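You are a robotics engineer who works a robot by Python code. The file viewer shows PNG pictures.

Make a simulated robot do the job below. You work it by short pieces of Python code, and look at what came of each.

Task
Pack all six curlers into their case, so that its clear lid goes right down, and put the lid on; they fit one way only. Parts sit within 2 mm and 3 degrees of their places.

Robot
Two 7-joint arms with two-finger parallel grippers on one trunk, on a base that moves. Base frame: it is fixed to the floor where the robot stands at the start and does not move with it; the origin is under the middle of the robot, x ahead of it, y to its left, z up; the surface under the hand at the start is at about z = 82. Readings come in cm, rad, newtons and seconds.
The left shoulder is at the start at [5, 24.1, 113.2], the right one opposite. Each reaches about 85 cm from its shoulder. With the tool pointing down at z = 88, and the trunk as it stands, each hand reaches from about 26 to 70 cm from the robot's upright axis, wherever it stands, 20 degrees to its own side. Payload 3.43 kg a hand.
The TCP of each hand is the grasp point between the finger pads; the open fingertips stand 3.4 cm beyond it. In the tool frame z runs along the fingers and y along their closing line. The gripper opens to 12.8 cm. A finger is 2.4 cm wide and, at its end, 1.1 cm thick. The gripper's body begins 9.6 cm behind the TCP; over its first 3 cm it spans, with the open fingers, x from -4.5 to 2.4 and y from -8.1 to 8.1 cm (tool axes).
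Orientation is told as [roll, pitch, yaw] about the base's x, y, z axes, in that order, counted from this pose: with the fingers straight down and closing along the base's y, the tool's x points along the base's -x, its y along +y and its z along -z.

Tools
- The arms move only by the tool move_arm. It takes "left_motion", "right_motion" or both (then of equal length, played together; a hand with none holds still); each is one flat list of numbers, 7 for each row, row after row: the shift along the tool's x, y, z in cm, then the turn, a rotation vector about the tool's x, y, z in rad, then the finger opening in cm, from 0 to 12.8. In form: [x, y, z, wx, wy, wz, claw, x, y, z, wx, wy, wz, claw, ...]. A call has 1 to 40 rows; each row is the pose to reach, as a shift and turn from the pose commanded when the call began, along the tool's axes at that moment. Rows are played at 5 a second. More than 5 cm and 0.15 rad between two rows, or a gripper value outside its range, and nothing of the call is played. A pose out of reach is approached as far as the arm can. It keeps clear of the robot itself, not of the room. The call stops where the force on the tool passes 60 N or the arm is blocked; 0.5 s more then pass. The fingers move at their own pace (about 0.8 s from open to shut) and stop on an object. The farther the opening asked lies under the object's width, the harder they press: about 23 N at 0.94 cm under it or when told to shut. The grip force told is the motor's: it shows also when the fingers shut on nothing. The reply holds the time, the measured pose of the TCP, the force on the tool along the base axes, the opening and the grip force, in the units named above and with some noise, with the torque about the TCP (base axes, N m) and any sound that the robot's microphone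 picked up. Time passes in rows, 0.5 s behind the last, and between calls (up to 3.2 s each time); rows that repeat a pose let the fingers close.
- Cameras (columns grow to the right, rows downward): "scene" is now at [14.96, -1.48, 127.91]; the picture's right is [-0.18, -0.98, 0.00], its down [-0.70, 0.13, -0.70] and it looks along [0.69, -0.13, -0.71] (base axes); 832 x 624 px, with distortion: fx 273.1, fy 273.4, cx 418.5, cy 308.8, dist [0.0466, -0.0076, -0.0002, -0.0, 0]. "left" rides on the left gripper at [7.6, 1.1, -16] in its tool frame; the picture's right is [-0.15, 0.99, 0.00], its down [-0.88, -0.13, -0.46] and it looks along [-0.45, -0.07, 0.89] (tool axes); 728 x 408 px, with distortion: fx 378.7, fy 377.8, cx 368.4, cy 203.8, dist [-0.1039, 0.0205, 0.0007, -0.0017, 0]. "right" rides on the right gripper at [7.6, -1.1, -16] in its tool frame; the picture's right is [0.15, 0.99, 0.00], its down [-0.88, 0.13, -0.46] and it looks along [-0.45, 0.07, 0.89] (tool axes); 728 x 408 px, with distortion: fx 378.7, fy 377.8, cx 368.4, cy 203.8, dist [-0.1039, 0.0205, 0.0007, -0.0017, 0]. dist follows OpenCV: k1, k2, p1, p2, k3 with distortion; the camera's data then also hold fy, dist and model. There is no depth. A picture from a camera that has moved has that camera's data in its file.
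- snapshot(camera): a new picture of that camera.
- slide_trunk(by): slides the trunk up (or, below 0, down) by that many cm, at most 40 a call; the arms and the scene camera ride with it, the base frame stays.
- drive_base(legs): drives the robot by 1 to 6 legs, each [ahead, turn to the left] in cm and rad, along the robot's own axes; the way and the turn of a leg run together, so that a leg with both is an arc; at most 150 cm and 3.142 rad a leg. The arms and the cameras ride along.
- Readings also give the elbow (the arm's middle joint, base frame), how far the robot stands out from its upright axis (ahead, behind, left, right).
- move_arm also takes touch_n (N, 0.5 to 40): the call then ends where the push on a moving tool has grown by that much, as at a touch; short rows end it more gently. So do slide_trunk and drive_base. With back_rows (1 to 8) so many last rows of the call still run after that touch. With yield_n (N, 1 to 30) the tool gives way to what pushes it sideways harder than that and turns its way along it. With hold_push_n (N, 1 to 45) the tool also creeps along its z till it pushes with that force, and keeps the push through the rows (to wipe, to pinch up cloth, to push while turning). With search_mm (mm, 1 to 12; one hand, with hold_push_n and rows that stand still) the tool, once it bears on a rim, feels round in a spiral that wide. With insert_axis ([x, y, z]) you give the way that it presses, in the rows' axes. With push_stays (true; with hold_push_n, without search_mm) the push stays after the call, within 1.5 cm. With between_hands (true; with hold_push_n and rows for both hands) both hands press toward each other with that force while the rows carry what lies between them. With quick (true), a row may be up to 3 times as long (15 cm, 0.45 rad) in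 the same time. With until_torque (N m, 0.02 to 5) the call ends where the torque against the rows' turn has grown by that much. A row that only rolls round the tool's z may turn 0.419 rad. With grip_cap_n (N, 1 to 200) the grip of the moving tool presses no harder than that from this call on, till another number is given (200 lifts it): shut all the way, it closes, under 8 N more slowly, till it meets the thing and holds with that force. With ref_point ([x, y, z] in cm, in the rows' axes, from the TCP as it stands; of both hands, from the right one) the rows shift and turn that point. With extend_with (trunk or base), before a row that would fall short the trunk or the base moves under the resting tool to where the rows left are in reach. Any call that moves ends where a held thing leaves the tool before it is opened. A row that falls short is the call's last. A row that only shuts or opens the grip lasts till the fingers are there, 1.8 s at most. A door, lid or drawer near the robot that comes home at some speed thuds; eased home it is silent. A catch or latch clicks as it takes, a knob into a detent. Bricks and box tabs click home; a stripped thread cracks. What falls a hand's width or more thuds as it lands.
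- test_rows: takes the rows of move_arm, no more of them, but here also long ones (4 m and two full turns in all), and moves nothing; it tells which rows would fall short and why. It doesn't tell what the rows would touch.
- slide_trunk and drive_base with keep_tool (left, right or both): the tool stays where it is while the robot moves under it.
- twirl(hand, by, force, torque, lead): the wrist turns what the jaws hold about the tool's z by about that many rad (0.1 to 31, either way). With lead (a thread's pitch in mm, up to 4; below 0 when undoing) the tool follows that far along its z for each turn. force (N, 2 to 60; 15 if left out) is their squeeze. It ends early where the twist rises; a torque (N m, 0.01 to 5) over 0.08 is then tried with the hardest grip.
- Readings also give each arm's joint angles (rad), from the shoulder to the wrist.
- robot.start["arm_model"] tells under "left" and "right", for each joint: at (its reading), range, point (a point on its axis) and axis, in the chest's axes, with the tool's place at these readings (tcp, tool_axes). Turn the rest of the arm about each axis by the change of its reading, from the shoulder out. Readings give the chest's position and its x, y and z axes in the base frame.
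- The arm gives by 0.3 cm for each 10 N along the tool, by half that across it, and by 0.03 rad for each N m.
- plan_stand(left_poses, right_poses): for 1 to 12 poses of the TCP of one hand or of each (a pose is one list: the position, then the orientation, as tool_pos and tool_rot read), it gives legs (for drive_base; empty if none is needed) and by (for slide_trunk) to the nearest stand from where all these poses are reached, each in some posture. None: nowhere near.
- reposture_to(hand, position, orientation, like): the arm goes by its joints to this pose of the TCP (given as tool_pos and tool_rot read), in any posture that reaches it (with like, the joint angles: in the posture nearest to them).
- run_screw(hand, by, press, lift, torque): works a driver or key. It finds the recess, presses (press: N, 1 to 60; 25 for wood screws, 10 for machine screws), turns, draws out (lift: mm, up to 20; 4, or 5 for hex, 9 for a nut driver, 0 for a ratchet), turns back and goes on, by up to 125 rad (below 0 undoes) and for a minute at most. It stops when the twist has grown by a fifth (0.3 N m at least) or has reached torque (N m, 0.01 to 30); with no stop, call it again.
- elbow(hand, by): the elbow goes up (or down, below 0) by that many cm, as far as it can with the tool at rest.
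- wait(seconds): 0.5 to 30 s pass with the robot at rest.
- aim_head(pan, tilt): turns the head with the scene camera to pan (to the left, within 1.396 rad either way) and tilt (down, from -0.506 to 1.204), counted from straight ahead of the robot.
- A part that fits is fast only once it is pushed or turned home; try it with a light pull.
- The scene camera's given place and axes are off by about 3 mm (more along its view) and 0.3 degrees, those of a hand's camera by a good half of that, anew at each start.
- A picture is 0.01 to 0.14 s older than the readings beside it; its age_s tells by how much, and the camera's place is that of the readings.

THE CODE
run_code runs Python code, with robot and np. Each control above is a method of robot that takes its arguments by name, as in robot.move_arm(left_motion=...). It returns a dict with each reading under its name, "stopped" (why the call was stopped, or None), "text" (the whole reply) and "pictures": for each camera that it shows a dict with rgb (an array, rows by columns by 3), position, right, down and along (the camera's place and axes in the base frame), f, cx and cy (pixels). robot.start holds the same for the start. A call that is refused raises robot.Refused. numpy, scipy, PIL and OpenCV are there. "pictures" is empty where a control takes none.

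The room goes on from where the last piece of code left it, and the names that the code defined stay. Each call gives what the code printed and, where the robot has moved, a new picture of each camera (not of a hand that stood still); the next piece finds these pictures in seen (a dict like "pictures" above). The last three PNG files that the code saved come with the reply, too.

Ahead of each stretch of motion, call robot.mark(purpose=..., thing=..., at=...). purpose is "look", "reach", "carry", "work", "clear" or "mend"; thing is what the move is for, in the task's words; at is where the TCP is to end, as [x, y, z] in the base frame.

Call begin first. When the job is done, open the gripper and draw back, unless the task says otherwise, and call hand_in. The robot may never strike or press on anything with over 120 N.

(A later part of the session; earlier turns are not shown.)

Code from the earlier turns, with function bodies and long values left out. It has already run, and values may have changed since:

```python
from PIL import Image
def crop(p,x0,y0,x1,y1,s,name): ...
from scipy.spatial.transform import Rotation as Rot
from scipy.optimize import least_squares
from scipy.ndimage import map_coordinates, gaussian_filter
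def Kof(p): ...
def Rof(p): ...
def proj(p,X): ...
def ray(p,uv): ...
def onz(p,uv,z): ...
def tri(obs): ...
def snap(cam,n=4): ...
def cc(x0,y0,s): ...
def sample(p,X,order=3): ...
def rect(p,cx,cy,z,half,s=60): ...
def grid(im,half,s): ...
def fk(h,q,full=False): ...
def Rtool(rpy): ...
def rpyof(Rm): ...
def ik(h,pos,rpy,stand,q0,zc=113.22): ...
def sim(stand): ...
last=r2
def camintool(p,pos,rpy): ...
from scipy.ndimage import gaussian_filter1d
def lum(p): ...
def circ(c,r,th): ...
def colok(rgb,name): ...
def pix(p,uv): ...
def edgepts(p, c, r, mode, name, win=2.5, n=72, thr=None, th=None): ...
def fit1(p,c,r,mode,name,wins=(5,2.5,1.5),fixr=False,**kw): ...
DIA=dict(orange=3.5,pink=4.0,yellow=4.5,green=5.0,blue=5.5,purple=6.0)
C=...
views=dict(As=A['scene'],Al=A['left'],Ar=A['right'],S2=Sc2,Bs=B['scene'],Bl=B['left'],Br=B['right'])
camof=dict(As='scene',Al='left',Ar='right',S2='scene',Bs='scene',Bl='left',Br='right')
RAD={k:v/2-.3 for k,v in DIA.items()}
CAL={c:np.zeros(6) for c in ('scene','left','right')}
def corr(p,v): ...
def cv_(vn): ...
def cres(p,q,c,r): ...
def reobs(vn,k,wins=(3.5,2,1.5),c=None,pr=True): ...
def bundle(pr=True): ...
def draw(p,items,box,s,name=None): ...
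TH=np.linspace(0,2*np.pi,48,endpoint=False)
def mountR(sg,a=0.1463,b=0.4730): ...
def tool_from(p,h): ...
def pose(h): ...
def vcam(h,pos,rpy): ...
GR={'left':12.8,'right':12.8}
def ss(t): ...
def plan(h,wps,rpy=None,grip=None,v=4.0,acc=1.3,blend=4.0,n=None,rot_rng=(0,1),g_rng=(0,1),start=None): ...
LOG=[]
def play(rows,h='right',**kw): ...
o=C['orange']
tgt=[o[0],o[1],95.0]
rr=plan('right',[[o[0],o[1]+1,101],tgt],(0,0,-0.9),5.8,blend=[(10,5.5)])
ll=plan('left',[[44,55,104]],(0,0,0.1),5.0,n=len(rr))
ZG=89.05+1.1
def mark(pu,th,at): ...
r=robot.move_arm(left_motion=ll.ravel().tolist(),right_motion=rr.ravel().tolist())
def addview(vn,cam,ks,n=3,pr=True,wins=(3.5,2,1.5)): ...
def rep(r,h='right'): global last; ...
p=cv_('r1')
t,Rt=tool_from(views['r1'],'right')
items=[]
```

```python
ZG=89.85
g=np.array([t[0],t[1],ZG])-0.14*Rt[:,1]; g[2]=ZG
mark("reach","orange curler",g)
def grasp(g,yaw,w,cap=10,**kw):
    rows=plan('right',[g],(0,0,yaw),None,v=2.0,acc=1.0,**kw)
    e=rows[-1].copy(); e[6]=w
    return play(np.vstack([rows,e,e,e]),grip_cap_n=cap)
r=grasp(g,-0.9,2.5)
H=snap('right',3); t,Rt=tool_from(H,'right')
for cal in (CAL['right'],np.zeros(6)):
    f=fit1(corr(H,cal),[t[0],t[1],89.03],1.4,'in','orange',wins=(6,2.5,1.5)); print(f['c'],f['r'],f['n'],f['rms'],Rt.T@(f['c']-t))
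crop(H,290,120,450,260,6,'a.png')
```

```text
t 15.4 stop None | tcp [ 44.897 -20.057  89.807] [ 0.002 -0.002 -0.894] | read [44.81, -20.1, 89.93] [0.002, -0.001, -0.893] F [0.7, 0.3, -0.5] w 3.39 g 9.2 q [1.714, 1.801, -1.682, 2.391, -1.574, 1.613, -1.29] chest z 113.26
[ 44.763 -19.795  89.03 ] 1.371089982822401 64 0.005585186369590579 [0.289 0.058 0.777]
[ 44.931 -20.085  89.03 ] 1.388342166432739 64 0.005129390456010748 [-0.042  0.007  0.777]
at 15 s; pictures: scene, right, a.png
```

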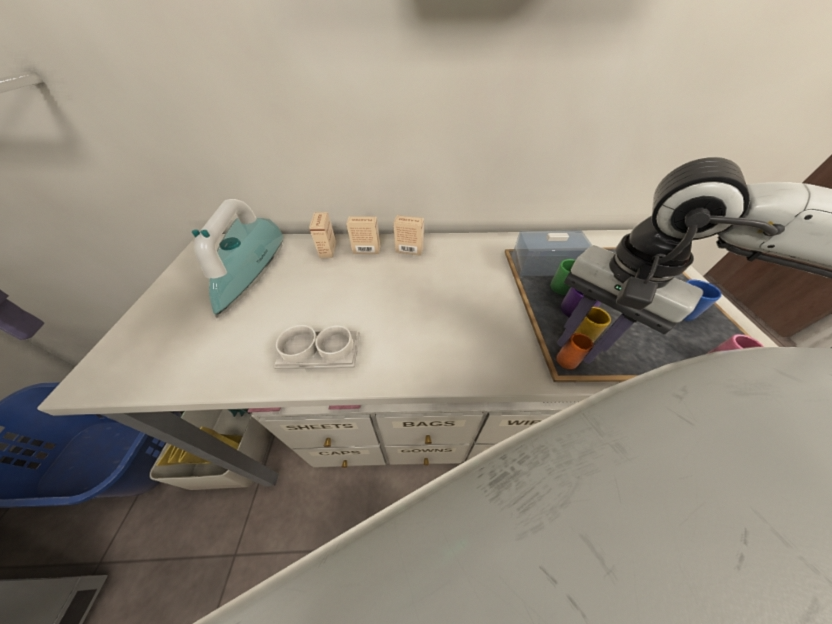

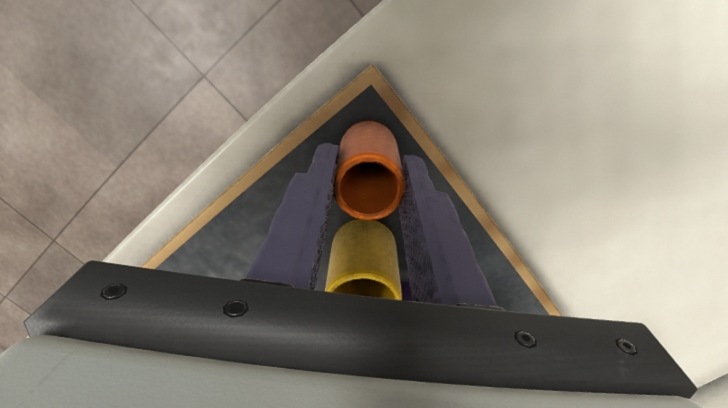

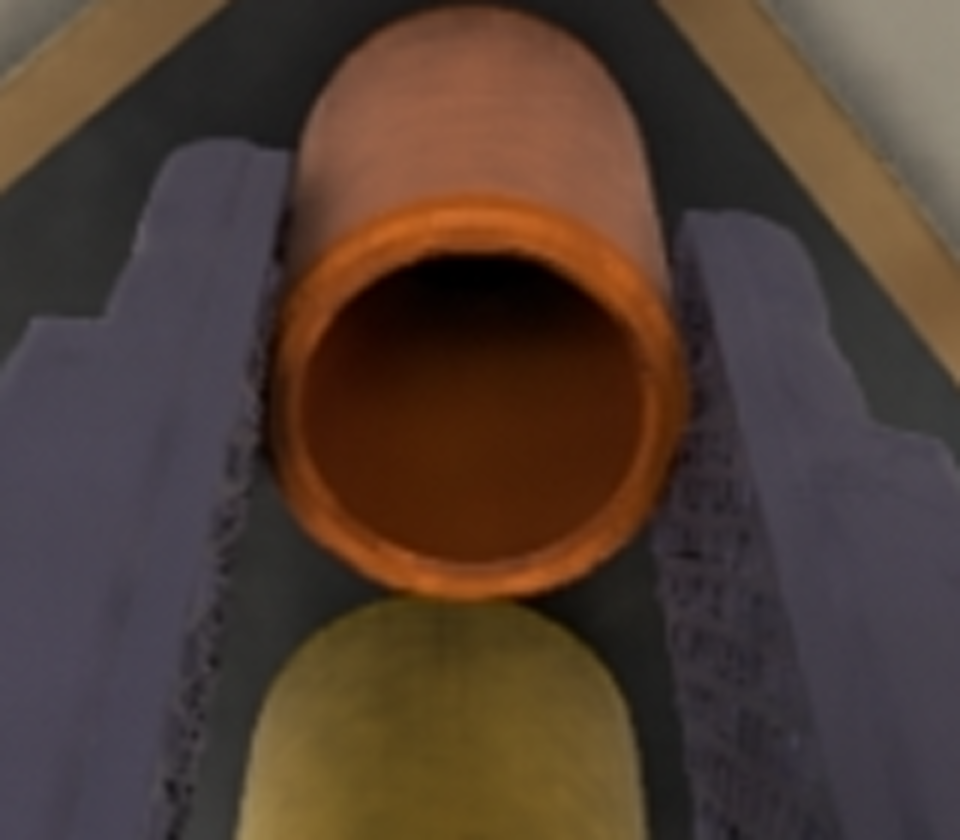

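```python
views['r2']=H; camof['r2']='right'; HG={'orange':(H,t,Rt)}
YP=-1.1
w=np.array([51.25,22.5])
mark("carry","orange curler",[w[0],w[1],90])
rows=plan('right',[[t[0],t[1],98],[w[0],w[1],98],[w[0],w[1],93.8]],(0,0,YP),None,blend=[(6,8),(8,4)],rot_rng=(.1,.9))
print(robot.test_rows(right_motion=rows.ravel().tolist())['text'])
r=play(rows)
CAL['right']=np.zeros(6)
addview('r3','right',['wL','wR'],wins=(6,3,2))
crop(views['r3'],240,0,490,240,5,'a.png')
```

```text
every row is in reach
t 19.0 stop None | tcp [51.547 22.565 93.632] [ 0.004 -0.004 -1.102] | read [51.47, 22.43, 93.81] [0.004, -0.003, -1.104] F [0.1, -0.5, 0.3] w 3.39 g 8.7 q [1.709, 0.248, -1.621, 1.478, -1.44, 1.567, -0.447] chest z 113.08
wL r3 [51.933 29.245 85.562] 3.364 45 0.007 True
wR r3 [51.494 22.574 85.56 ] 3.052 22 0.009 False
at 19 s; pictures: scene, right, a.png
```

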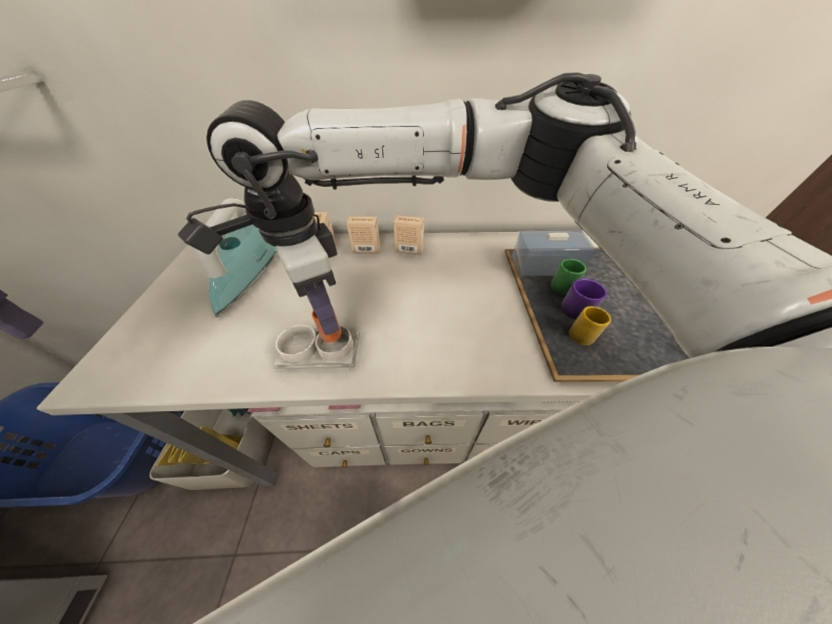

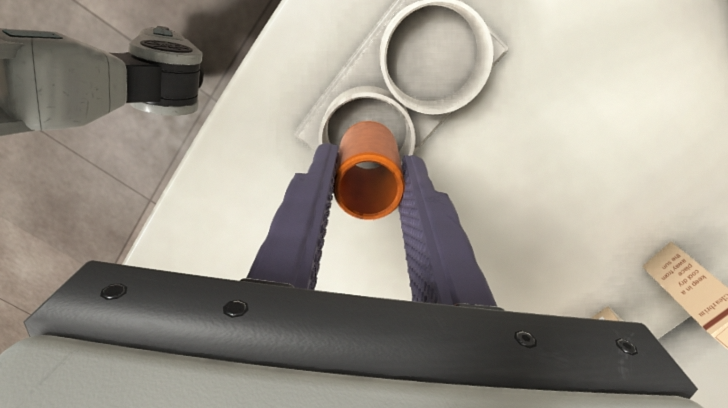

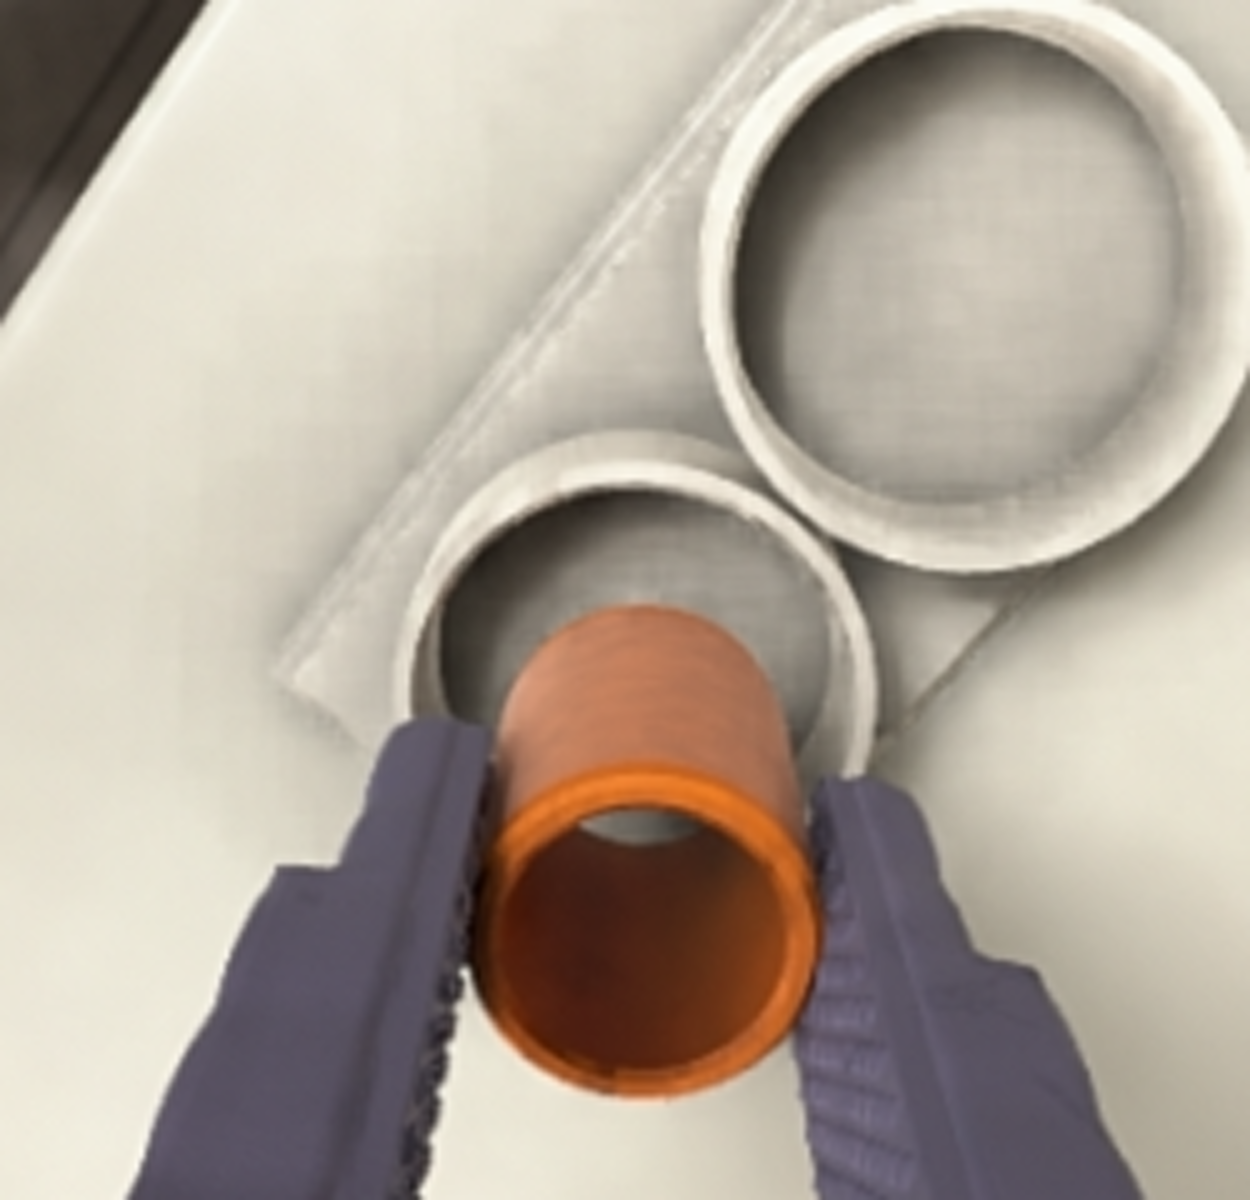

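```python
ZW=85.55
def fitcase(p,cR,cL,z=None,free=False,pr=True):
    z=z or ZW
    v=np.r_[cR[:2],np.arctan2(cL[1]-cR[1],cL[0]-cR[0]),CP]
    def cen(v): return [np.r_[v[:2],z],np.r_[v[0]+v[3]*np.cos(v[2]),v[1]+v[3]*np.sin(v[2]),z]]
    for win in (5,2.5,1.2):
        E=[]
        for i,c in enumerate(cen(v)):
            for m,j in (('in',4),('out',5)):
                q=edgepts(p,c,v[j]+.25*i,m,'w',win,n=120,thr=5)
                if len(q): E.append((i,j,onz(p,q,z)))
        def f(v):
            cs=cen(v)
            return np.concatenate([np.hypot(*(X-cs[i])[:,:2].T)-v[j]-.25*i for i,j,X in E]+[np.tile((v[3:]-CP)*(.01 if free else 1),100)])
        s=least_squares(f,v,loss='cauchy',f_scale=.025); v=s.x
    if pr: print('case',cen(v),v[2:],'n',[len(e[2]) for e in E],'mad',round(np.median(abs(s.fun[:-300])),3))
    return cen(v)
CP=np.array([6.775,2.95,3.2])
def silh(p,c,r,name,win=4,half=1.15):
    a=np.arctan2(*(p['position']-c)[1::-1]); th=a+np.linspace(-half,half,41)
    u=proj(p,circ(c,r,th)); t=proj(p,circ(c,r,th+.01))-u; t/=np.linalg.norm(t,axis=1,keepdims=True)
    nr=np.c_[t[:,1],-t[:,0]]; o=proj(p,circ(c,r+.1,th))-u; nr*=np.sign((nr*o).sum(1))[:,None]
    s=np.arange(-win-2,win+2.01,.1); P=u[:,None]+s[None,:,None]*nr[:,None]; im=p['rgb'].astype(np.float32)
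    G=np.sqrt(sum(gaussian_filter1d(map_coordinates(im[:,:,k],[P[...,1],P[...,0]],order=3,mode='nearest'),5,axis=1,order=1,mode='nearest')**2 for k in range(3)))*10
    G=np.where(abs(s)<=win,G,-1); k=G.argmax(1); q=u+s[k][:,None]*nr
    ok=(abs(s[k])<win-.15)&(G.max(1)>8)&colok(pix(p,q-2.5*nr),name)
    return q[ok]
def foot(p,c,name,wins=(5,2)):
    c=np.array(c,float); r=DIA[name]/2-.02
    for w_ in wins:
        X=onz(p,silh(p,c,r,name,w_),c[2])
        s=least_squares(lambda v:np.hypot(X[:,0]-v[0],X[:,1]-v[1])-r,c[:2],loss='cauchy',f_scale=.03); c[:2]=s.x
    return c,len(X),np.median(abs(s.fun))
def held(p,name,dz=0.78,pr=True):
    t,Rt=tool_from(p,'right'); q=corr(p,CAL['right'])
    f=fit1(q,t+Rt@[0,0,dz],RAD[name],'in',name,wins=(6,2.5,1.5))
    b,n,m=foot(q,f['c']+Rt@[0,0,6.2],name)
    if pr: print(name,'top',f['c'],'r',round(f['r'],3),f['n'],round(f['rms'],3),'foot',b,n,round(m,3),'| in tool',Rt.T@(f['c']-t),Rt.T@(b-t))
    return f['c'],b
p=views['r3']
cs=fitcase(p,[51.49,22.55],[51.93,29.25],free=True)
held(views['r2'],'orange'); top,ft=held(p,'orange')
addview('l2','left',['wL','wR']); addview('s3','scene',['wL','wR','yellow','purple','green'])
a=draw(p,[(circ(cs[0],2.95,TH),(255,0,0)),(circ(cs[0],3.2,TH),(0,0,255)),(circ(cs[1],3.2,TH),(255,0,0)),(circ(cs[1],3.45,TH),(0,0,255)),(circ(cs[1]-[0,0,2.6],3.2,TH),(0,255,0)),(circ(cs[0]-[0,0,2.6],3.2,TH),(0,255,0)),(circ(ft,1.73,TH),(0,255,255))],(280,0,520,180),6,'a.png')
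crop(views['l2'],0,130,200,260,6,'b.png')
```

```text
case [array([51.465, 22.513, 85.55 ]), array([51.919, 29.241, 85.55 ])] [1.503 6.743 2.922 3.185] n [41, 53, 54, 86] mad 0.009
orange top [ 44.932 -20.086  89.027] r 1.389 64 0.005 foot [ 44.944 -20.103  82.827] 41 0.006 | in tool [-0.043  0.007  0.78 ] [-0.052 -0.006  6.98 ]
orange top [51.559 22.544 92.852] r 1.405 61 0.024 foot [51.596 22.51  86.652] 41 0.007 | in tool [-0.021 -0.002  0.78 ] [-0.046 -0.011  6.98 ]
wL l2 [51.565 29.259 85.562] 3.295 64 0.023 True
wR l2 [51.122 22.508 85.56 ] 3.049 41 0.014 True
wL s3 [51.648 29.309 85.562] 3.303 62 0.021 True
wR s3 [51.16  22.544 85.56 ] 3.047 31 0.022 False
yellow s3 [ 49.953 -25.138  89.019] 1.864 72 0.036 True
purple s3 [ 56.624 -27.257  89.017] 2.628 40 0.027 True
green s3 [ 63.572 -27.273  89.018] 2.081 64 0.034 True
at 19 s; pictures: a.png, b.png
```

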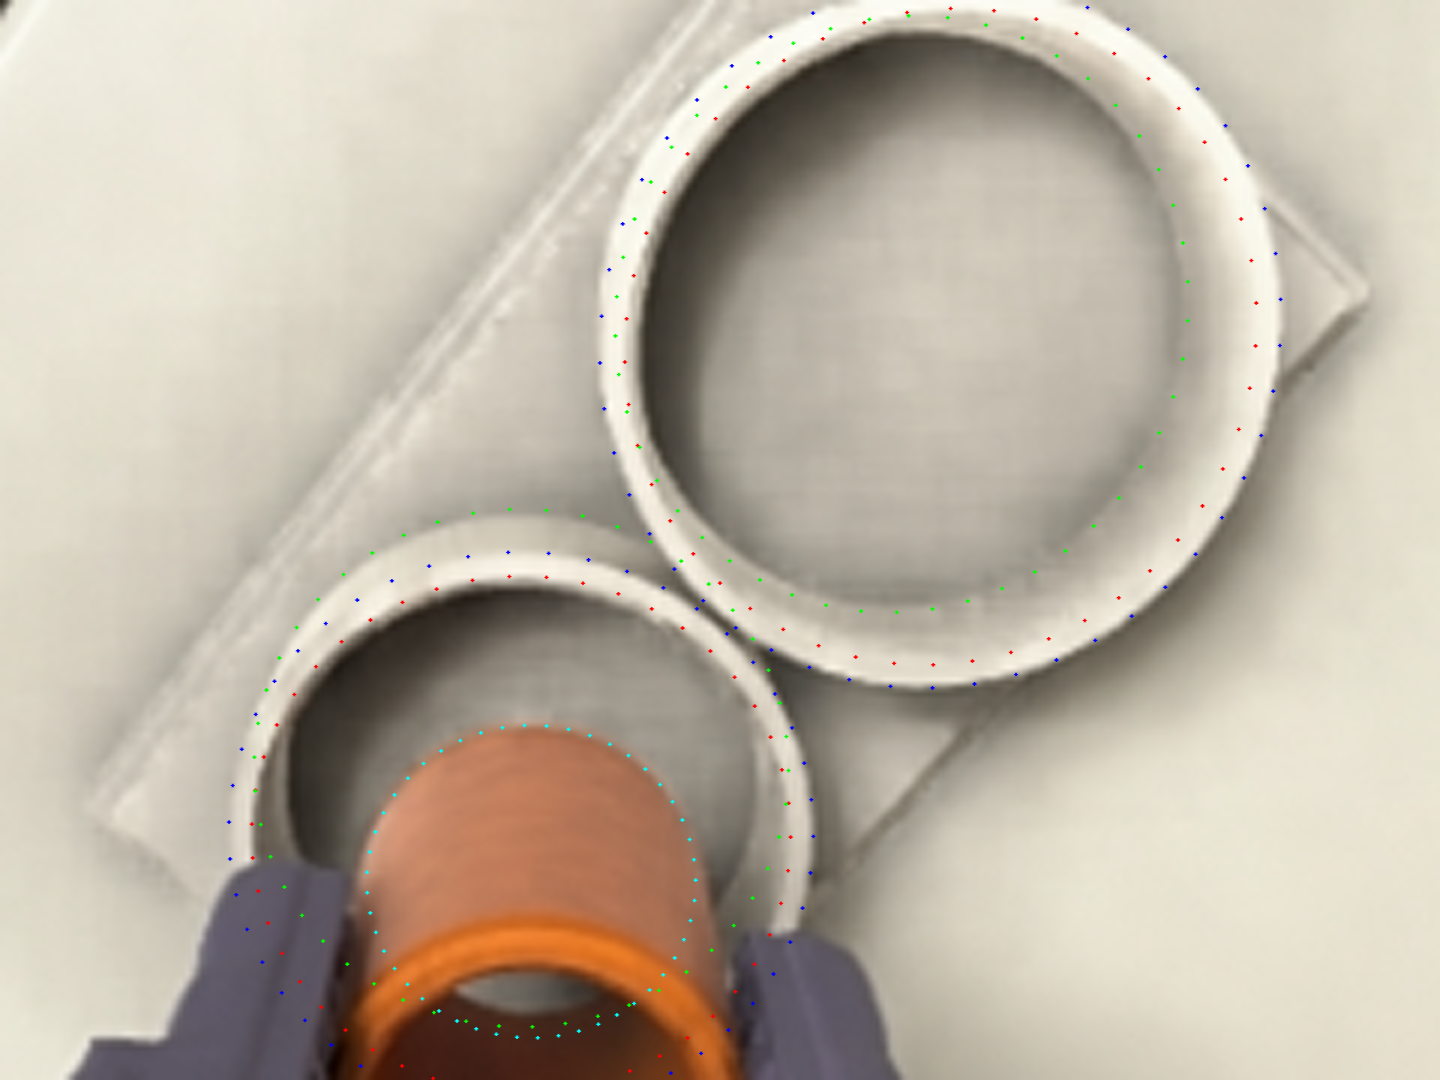

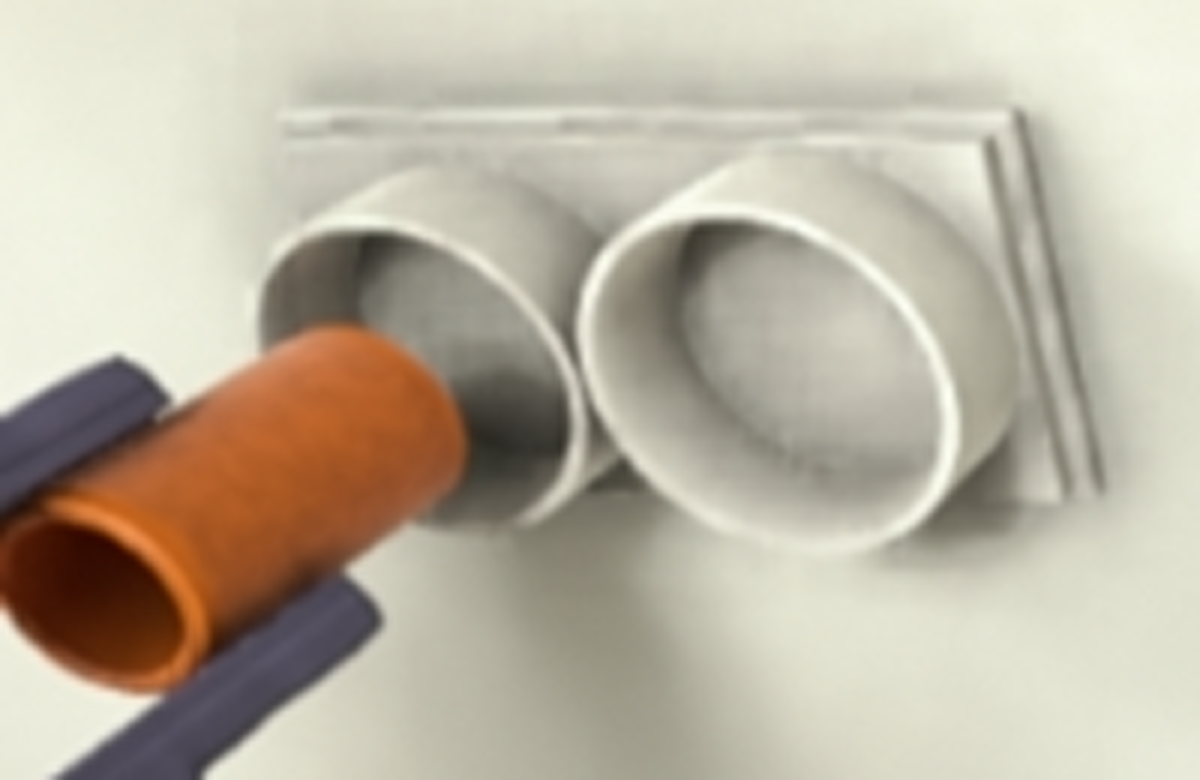

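```python
CP=np.array([6.745,2.92,3.185])
pl=cv_('l2')
csl=fitcase(pl,[51.12,22.5],[51.56,29.26])
for z in (86.55,86.65,86.75):
    b,n,m=foot(pl,[51.3,22.5,z],'orange'); print(z,b-csl[0],n,m)
ims=[]
for d in (2.2,2.5):
    ims.append(draw(pl,[(circ(csl[1]-[0,0,d],3.435,TH),(255,0,0)),(circ(csl[0]-[0,0,d],3.185,TH),(255,0,0))],(30,140,200,230),7))
Image.fromarray(np.vstack(ims)).save('a.png')
# true bore of the larger well
for z in (85.55,85.2):
    f=fit1(p,[*cs[1][:2],z],3.08,'in',None,wins=(2,1.2),th=np.linspace(1.6,4.2,40)); X=onz(p,f['q'],z); print(z,np.hypot(*(X-cs[1])[:,:2].T)[::5])
```

```text
case [array([51.122, 22.507, 85.55 ]), array([51.58, 29.24, 85.55])] [1.503 6.748 2.917 3.187] n [68, 68, 101, 111] mad 0.013
86.55 [ 0.241 -0.233  1.   ] 41 0.014838902011709676
86.65 [ 0.198 -0.139  1.1  ] 41 0.01367649920894709
86.75 [ 0.156 -0.047  1.2  ] 41 0.01236827039123467
85.55 [3.035 3.044 3.041 3.055 3.062 3.061 3.064]
85.2 [3.083 3.078 3.036 3.038 3.026 3.03  3.048]
at 19 s; pictures: a.png
```

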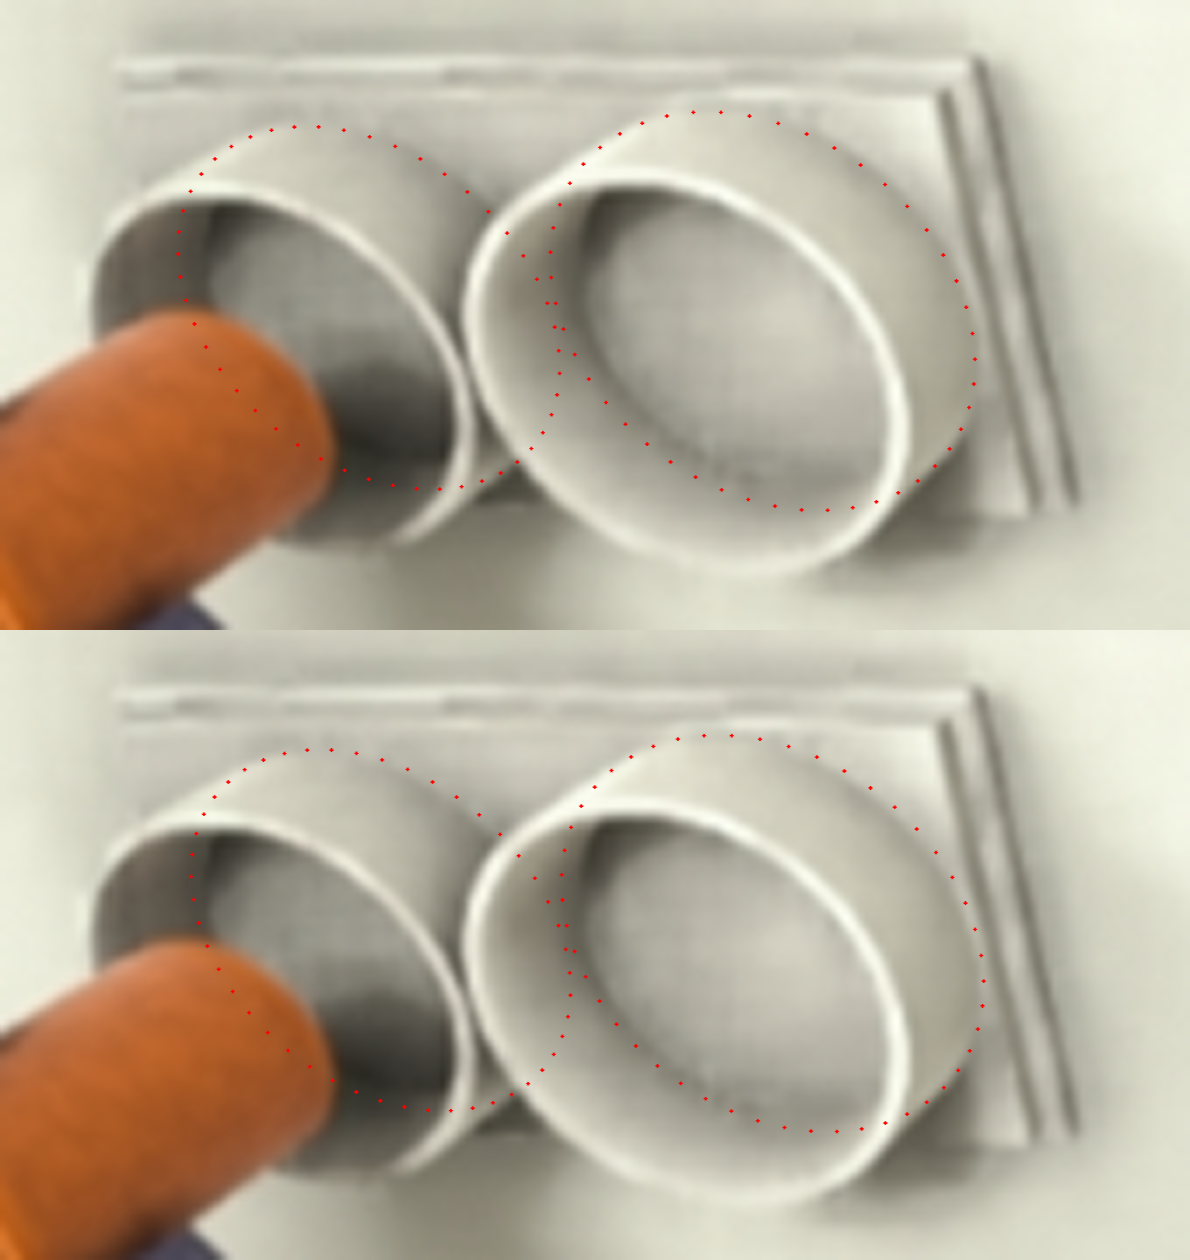

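```python
WR=np.array([51.48,22.5]); WL=WR+6.745*np.array([np.cos(1.503),np.sin(1.503)])
def tcp_for(footxyz,ft_tool,rpy): return np.array(footxyz)-Rtool(rpy)@ft_tool
t,Rt=pose('right'); ftt=Rt.T@(ft-t)
g=tcp_for([WR[0],WR[1],83.55],ftt,(0,0,YP)); print(g)
r=play(plan('right',[g],(0,0,YP),v=1.2,acc=.7))
ZWR=85.45
def check(name,wi,dz=0.78,left=True):
    global PR,PL
    PR=snap('right',3); cs=fitcase(PR,WR,WL,z=ZWR); top,ft=held(PR,name,dz)
    print(' R: top-well',top-cs[wi],'foot-well',ft-cs[wi])
    if left:
        PL=corr(snap('left',3),CAL['left']); cl=fitcase(PL,csl[0],csl[1],pr=False)
        f=fit1(PL,cl[wi]+top-cs[wi],RAD[name],'in',name,wins=(4,2,1.5)); b,n,m=foot(PL,cl[wi]+ft-cs[wi],name,wins=(3,1.5)) if ft[2]>85.7 else (np.nan,0,0)
        print(' L: well',cl[wi],'top-well',f and f['c']-cl[wi],f and (round(f['r'],3),f['n'],round(f['rms'],3)),'foot-well',b-cl[wi],n,round(m,3))
    crop(PR,250,0,520,260,4,'a.png')
    if left: crop(PL,0,130,200,260,5,'b.png')
    return cs,top,ft
cs,top,ft=check('orange',0)
```

```text
[51.469 22.546 90.53 ]
t 20.3 stop None | tcp [51.221 22.588 90.606] [-0.006  0.002 -1.102] | read [51.42, 22.52, 90.68] [-0.008, 0.001, -1.103] F [0.1, 0.2, 0.1] w 3.39 g 9.1 q [1.658, 0.248, -1.649, 1.482, -1.477, 1.522, -0.447] chest z 113.08
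case [array([51.176, 22.575, 85.45 ]), array([51.667, 29.305, 85.45 ])] [1.498 6.748 2.922 3.187] n [26, 32, 59, 79] mad 0.012
orange top [51.238 22.551 89.826] r 1.388 57 0.008 foot [51.198 22.531 83.626] 41 0.006 | in tool [-0.042  0.003  0.78 ] [-0.058 -0.007  6.98 ]
 R: top-well [ 0.062 -0.024  4.376] foot-well [ 0.022 -0.044 -1.824]
 L: well [51.115 22.508 85.55 ] top-well [0.077 0.052 4.376] (np.float64(1.35), 49, np.float64(0.016)) foot-well [nan nan nan] 0 0
at 20 s; pictures: scene, right, a.png, b.png
```

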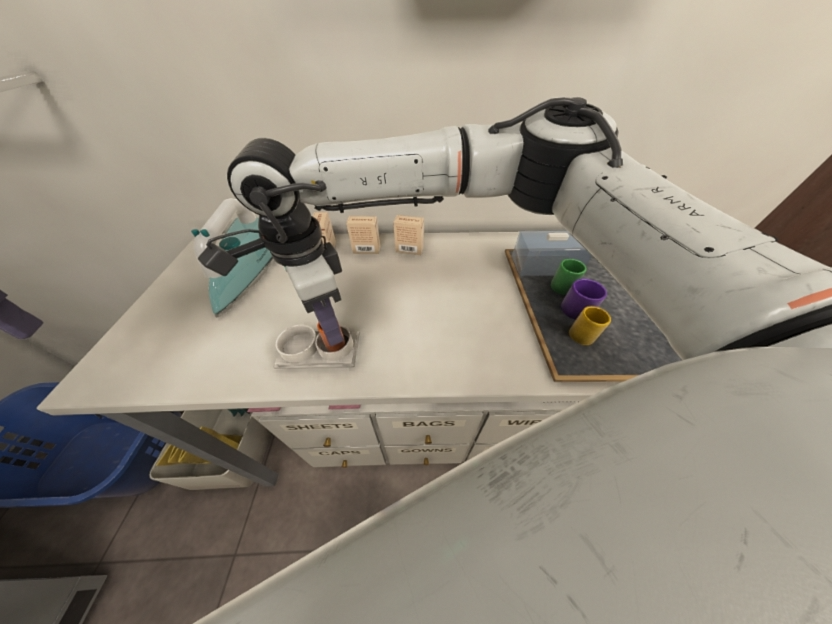

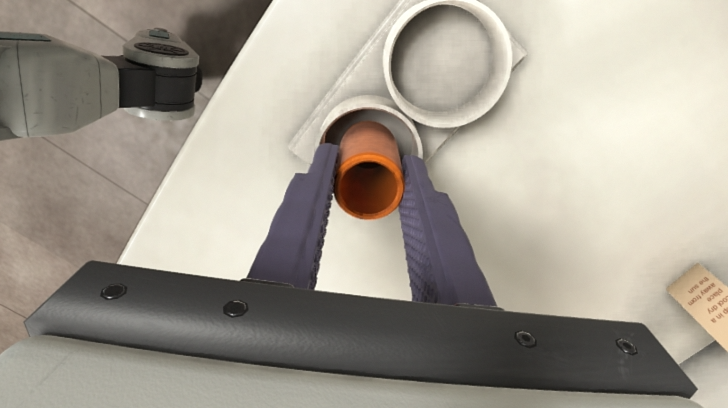

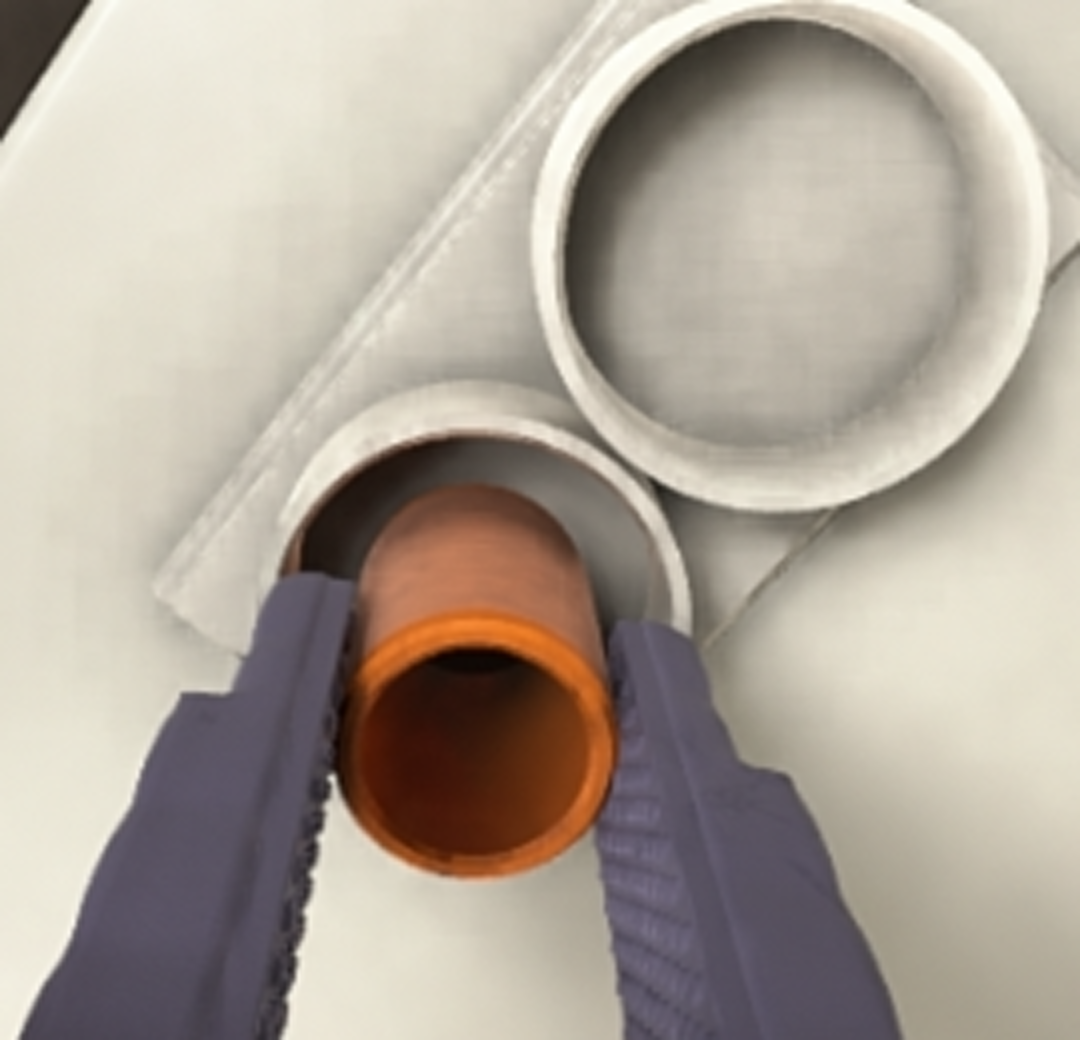

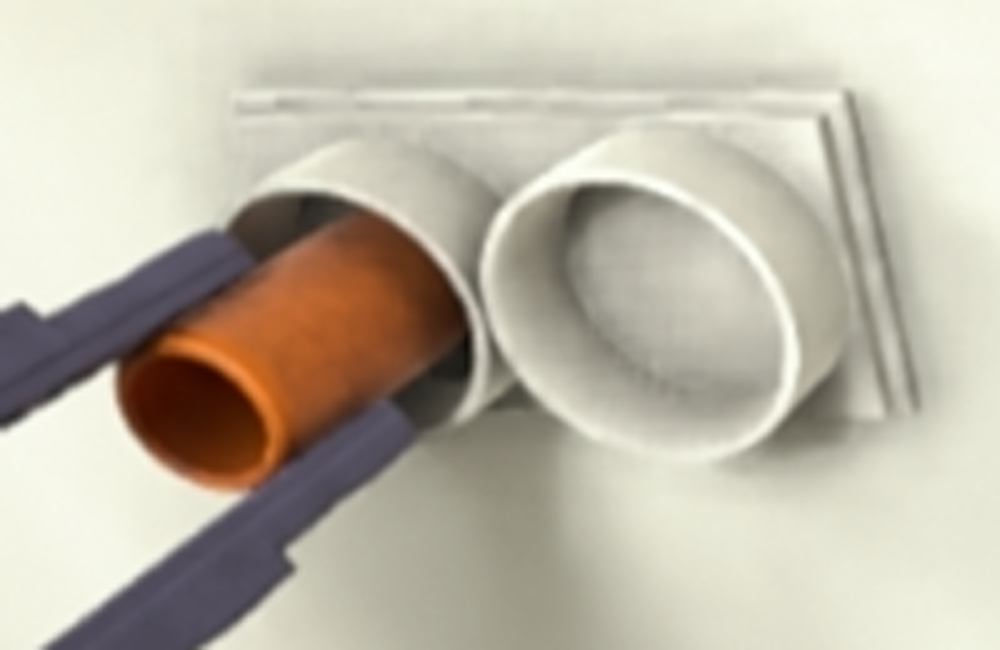

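```python
def shift_rows(ds,grip=None):
    t,Rt=pose('right')
    return np.array([np.r_[Rt.T@np.array(d,float),0,0,0,GR['right'] if grip is None else grip] for d in ds])
r=play(shift_rows([[-.05,.02,-z] for z in (.15,.3,.42,.54,.66,.78,.9)]),touch_n=2.5)
cs,top,ft=check('orange',0)
```

```text
t 22.1 stop stopped in row 6 (right hand): the force on the tool changed by as much as was asked; the commanded pose now lies on the row's line, as far along as the tool got | tcp [51.391 22.621 90.134] [-0.005  0.001 -1.101] | read [51.38, 22.56, 90.24] [-0.005, 0.001, -1.102] F [-0.4, -0.5, 0.3] w 3.39 g 9.3 q [1.649, 0.244, -1.655, 1.48, -1.484, 1.515, -0.447] chest z 113.08
  !! stopped in row 6 (right hand): the force on the tool changed by as much as was asked; the commanded pose now lies on the row's line, as far along as the tool got
case [array([51.391, 22.474, 85.45 ]), array([51.886, 29.204, 85.45 ])] [1.497 6.748 2.922 3.188] n [21, 31, 57, 81] mad 0.014
orange top [51.409 22.583 89.354] r 1.388 58 0.008 foot [51.372 22.559 83.154] 38 0.005 | in tool [-0.043  0.003  0.78 ] [-0.056 -0.008  6.98 ]
 R: top-well [0.018 0.109 3.904] foot-well [-0.019  0.085 -2.296]
 L: well [51.11  22.513 85.55 ] top-well [0.016 0.212 3.904] (np.float64(1.357), 48, np.float64(0.013)) foot-well [nan nan nan] 0 0
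at 22 s; pictures: scene, right, a.png, b.png
```

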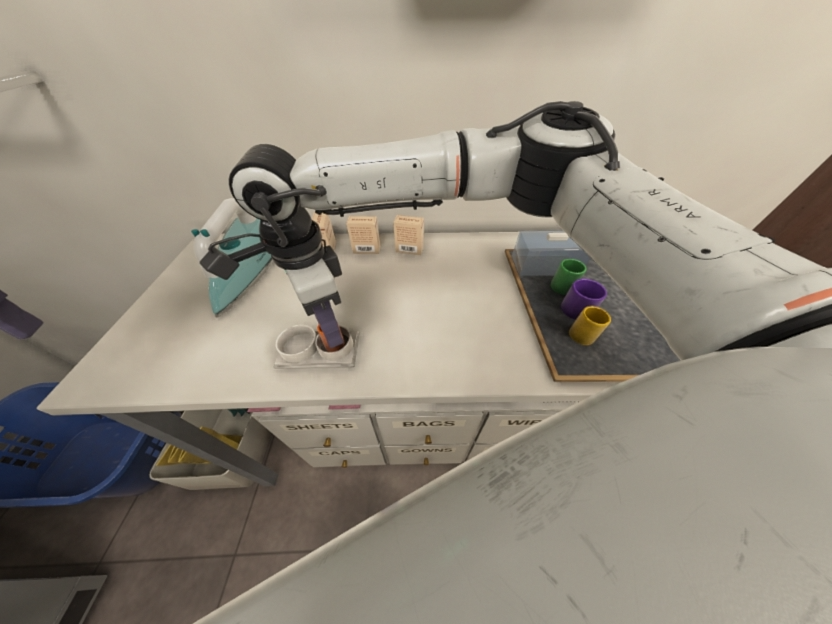

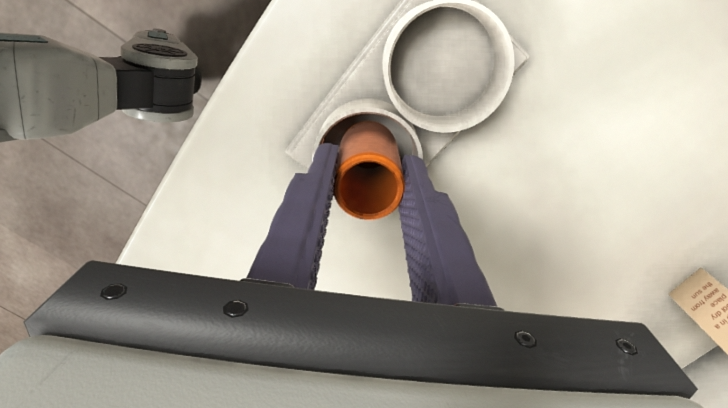

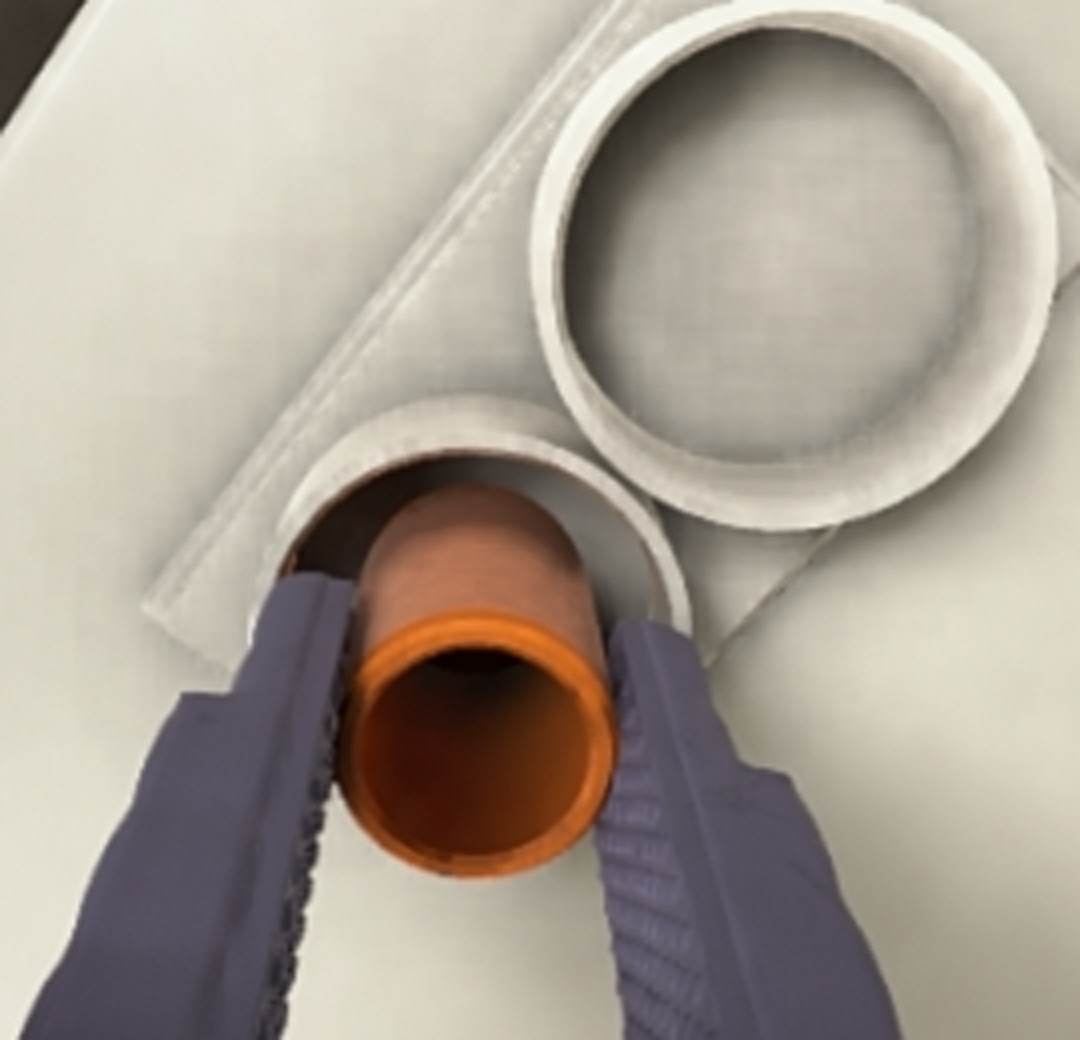

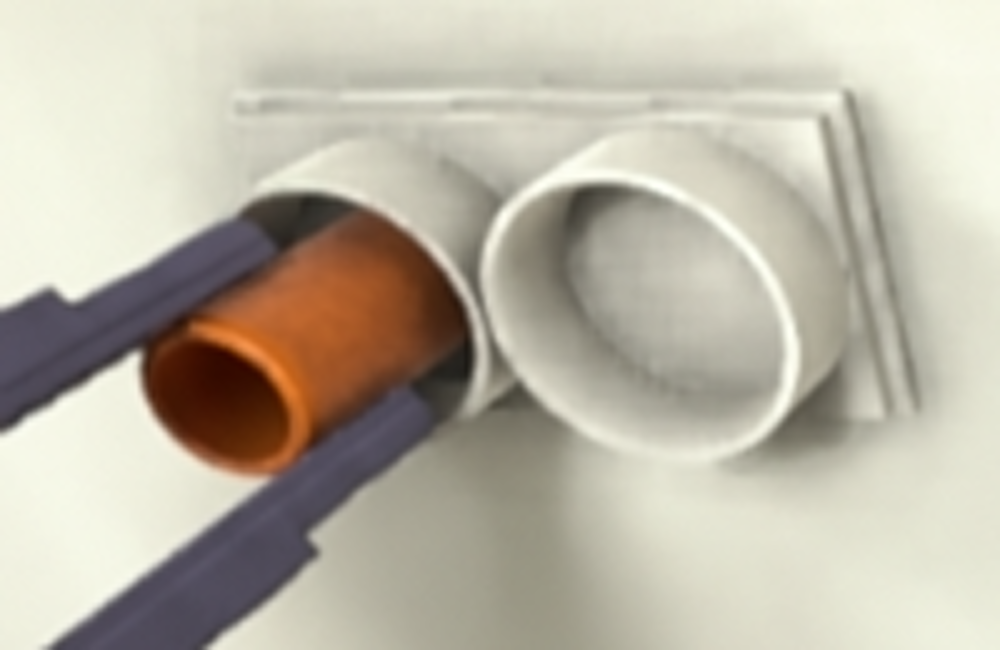

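```python
def meas(): return (pose('right')[0]+2*np.array(last['right_tool_pos']))/3
CMD=[meas(),Rtool((-0.005,0.002,-1.101))]
def play(rows,h='right',**kw):
    rows=np.array(rows)
    r=robot.move_arm(**{h+'_motion':[float(x) for x in np.ravel(rows)]},**kw); GR[h]=float(rows[-1][6]); rep(r,h)
    if r['stopped']: CMD[0]=meas()
    else: CMD[0]=CMD[0]+CMD[1]@rows[-1][:3]; CMD[1]=CMD[1]@Rot.from_rotvec(rows[-1][3:6]).as_matrix()
    print('   cmd',CMD[0],rpyof(CMD[1]))
    return r
def P(wps,rpy=None,grip=None,**kw): return plan('right',wps,rpy,grip,start=tuple(CMD),**kw)
def shift_rows(ds,grip=None):
    return np.array([np.r_[CMD[1].T@np.array(d,float),0,0,0,GR['right'] if grip is None else grip] for d in ds])
def grasp(g,w,cap=10,rpy=None):
    rows=P([g],rpy,None,v=2.0,acc=1.0); e=rows[-1].copy(); e[6]=w
    return play(np.vstack([rows,e,e]),grip_cap_n=cap)
def release(name):
    w=DIA[name]+1.4
    mark("clear",name+" curler",CMD[0]+[0,0,5])
    return play(shift_rows([[0,0,z] for z in (0,.4,1.5,3.2,4.5,5)],w))
def check(name,wi,dz=0.78):
    global PR,PL
    PR=snap('right',3); PL=corr(snap('left',3),CAL['left']); cl=fitcase(PL,csl[0],csl[1],pr=False)
    cs=fitcase(PR,WR,WL,z=ZWR); top,ft=held(PR,name,dz)
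    f=fit1(PL,cl[wi]+top-cs[wi],RAD[name],'in',name,wins=(4,2,1.5))
    b=foot(PL,cl[wi]+ft-cs[wi],name,wins=(3,1.5)) if ft[2]>85.9 else None
    print(' L well',cl[wi],'| R: top-well',top-cs[wi],'foot-well',ft-cs[wi])
    out={}
    for nm,a,c in (('top',top,f['c'] if f and f['n']>30 else None),('foot',ft,b and b[0])):
        if c is None: continue
        oR=a-cs[wi]; oL=c-cl[wi]; kR=PR['position']-cs[wi]; kR/=kR[2]; kL=PL['position']-c; kL/=kL[2]
        d=(kL-kR)[:2]; e=d@(oR-oL)[:2]/(d@d); print(' ',nm,'dz',round(e,3),'R',oR+e*kR,'L',oL+e*kL); out[nm]=(oR+e*kR,oL+e*kL)
    crop(PR,250,0,520,260,4,'a.png'); crop(PL,0,130,200,270,5,'b.png')
    return out
def placed(name,wi,cam=True):
    global PR,PL
    PL=corr(snap('left',3),CAL['left']); cl=fitcase(PL,csl[0],csl[1],pr=False)
    PR=snap('right',3); cs=fitcase(PR,WR,WL,z=ZWR,pr=False)
    for nm in name:
        f=fit1(PL,cl[wi]+[0,0,3.75],RAD[nm],'in',nm,wins=(3,2,1.5)); g=fit1(PR,cs[wi]+[0,0,3.75],RAD[nm],'in',nm,wins=(4,2,1.5))
        print(nm,'L',f and (f['c']-cl[wi],f['n']),'R',g and (g['c']-cs[wi],round(g['r'],3),g['n']))
    print('case in L',cl)
    crop(PR,250,0,520,260,4,'a.png'); crop(PL,0,130,200,270,5,'b.png')
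def hover(name,yaw,xy=None,zc=98.5):
    c=C[name] if xy is None else xy
    mark("reach",name+" curler",[c[0],c[1],ZG])
    s=CMD[0]; u=np.r_[c[:2]-s[:2],0]; u/=np.linalg.norm(u)
    rows=P([[s[0]+5*u[0],s[1]+5*u[1],zc],[c[0]-u[0],c[1]-u[1],zc],[c[0],c[1],94.5]],(0,0,yaw),DIA[name]+2.2,blend=[(5,8),(8,3.5)],rot_rng=(0.02,.98))
    tr=robot.test_rows(right_motion=rows.ravel().tolist())['text']; print(tr)
    assert tr.startswith('every row')
    play(rows)
    p=snap('right',3); t,Rt=tool_from(p,'right'); f=fit1(p,[c[0],c[1],89.03],RAD[name],'in',name,wins=(6,3,1.5)); d=f['c']-t
    print(name,f['c'],round(f['r'],3),f['n'],round(f['rms'],3),'offset',d); HV[name]=p
    return d
HV={}
for k in DIA: RAD[k]=DIA[k]/2-.36
WR=np.array([51.38,22.52]); WL=WR+6.745*np.array([np.cos(1.5),np.sin(1.5)])
C.update(yellow=np.array([50.1,-25.3,89.03]),purple=np.array([56.72,-27.35,89.03]),green=np.array([63.7,-27.42,89.03]),blue=np.array([54.9,-48.35,89.03]),pink=np.array([42.43,-45.75,89.03]))
release('orange'); placed(['orange'],0); E1=PR
d=hover('yellow',-0.8)
```

```text
t 24.1 stop None | tcp [51.338 22.453 95.018] [-0.004  0.001 -1.102] | read [51.25, 22.35, 95.16] [-0.003, 0.001, -1.102] F [0.0, -1.0, -0.7] w 4.89 g 0.0 q [1.724, 0.248, -1.599, 1.47, -1.417, 1.597, -0.454] chest z 113.08
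   cmd [51.384 22.58  95.205] [-0.005  0.002 -1.101]
orange L (array([0.009, 0.062, 3.75 ]), 65) R (array([-0.039,  0.101,  3.75 ]), np.float64(1.391), 61)
case in L [array([51.12 , 22.515, 85.55 ]), array([51.584, 29.245, 85.55 ])]
every row is in reach
t 27.7 stop None | tcp [ 49.893 -25.562  94.359] [ 0.004 -0.001 -0.802] | read [49.79, -25.51, 94.49] [0.006, 0.0, -0.803] F [0.0, 1.4, 0.1] w 6.81 g 0.2 q [1.73, 1.787, -1.518, 2.131, -1.489, 1.759, -1.623] chest z 112.79
   cmd [ 50.1 -25.3  94.5] [ 0.   0.  -0.8]
yellow [ 50.122 -25.452  89.03 ] 1.88 70 0.008 offset [ 0.229  0.11  -5.329]
at 28 s; pictures: scene, right, a.png, b.png
```

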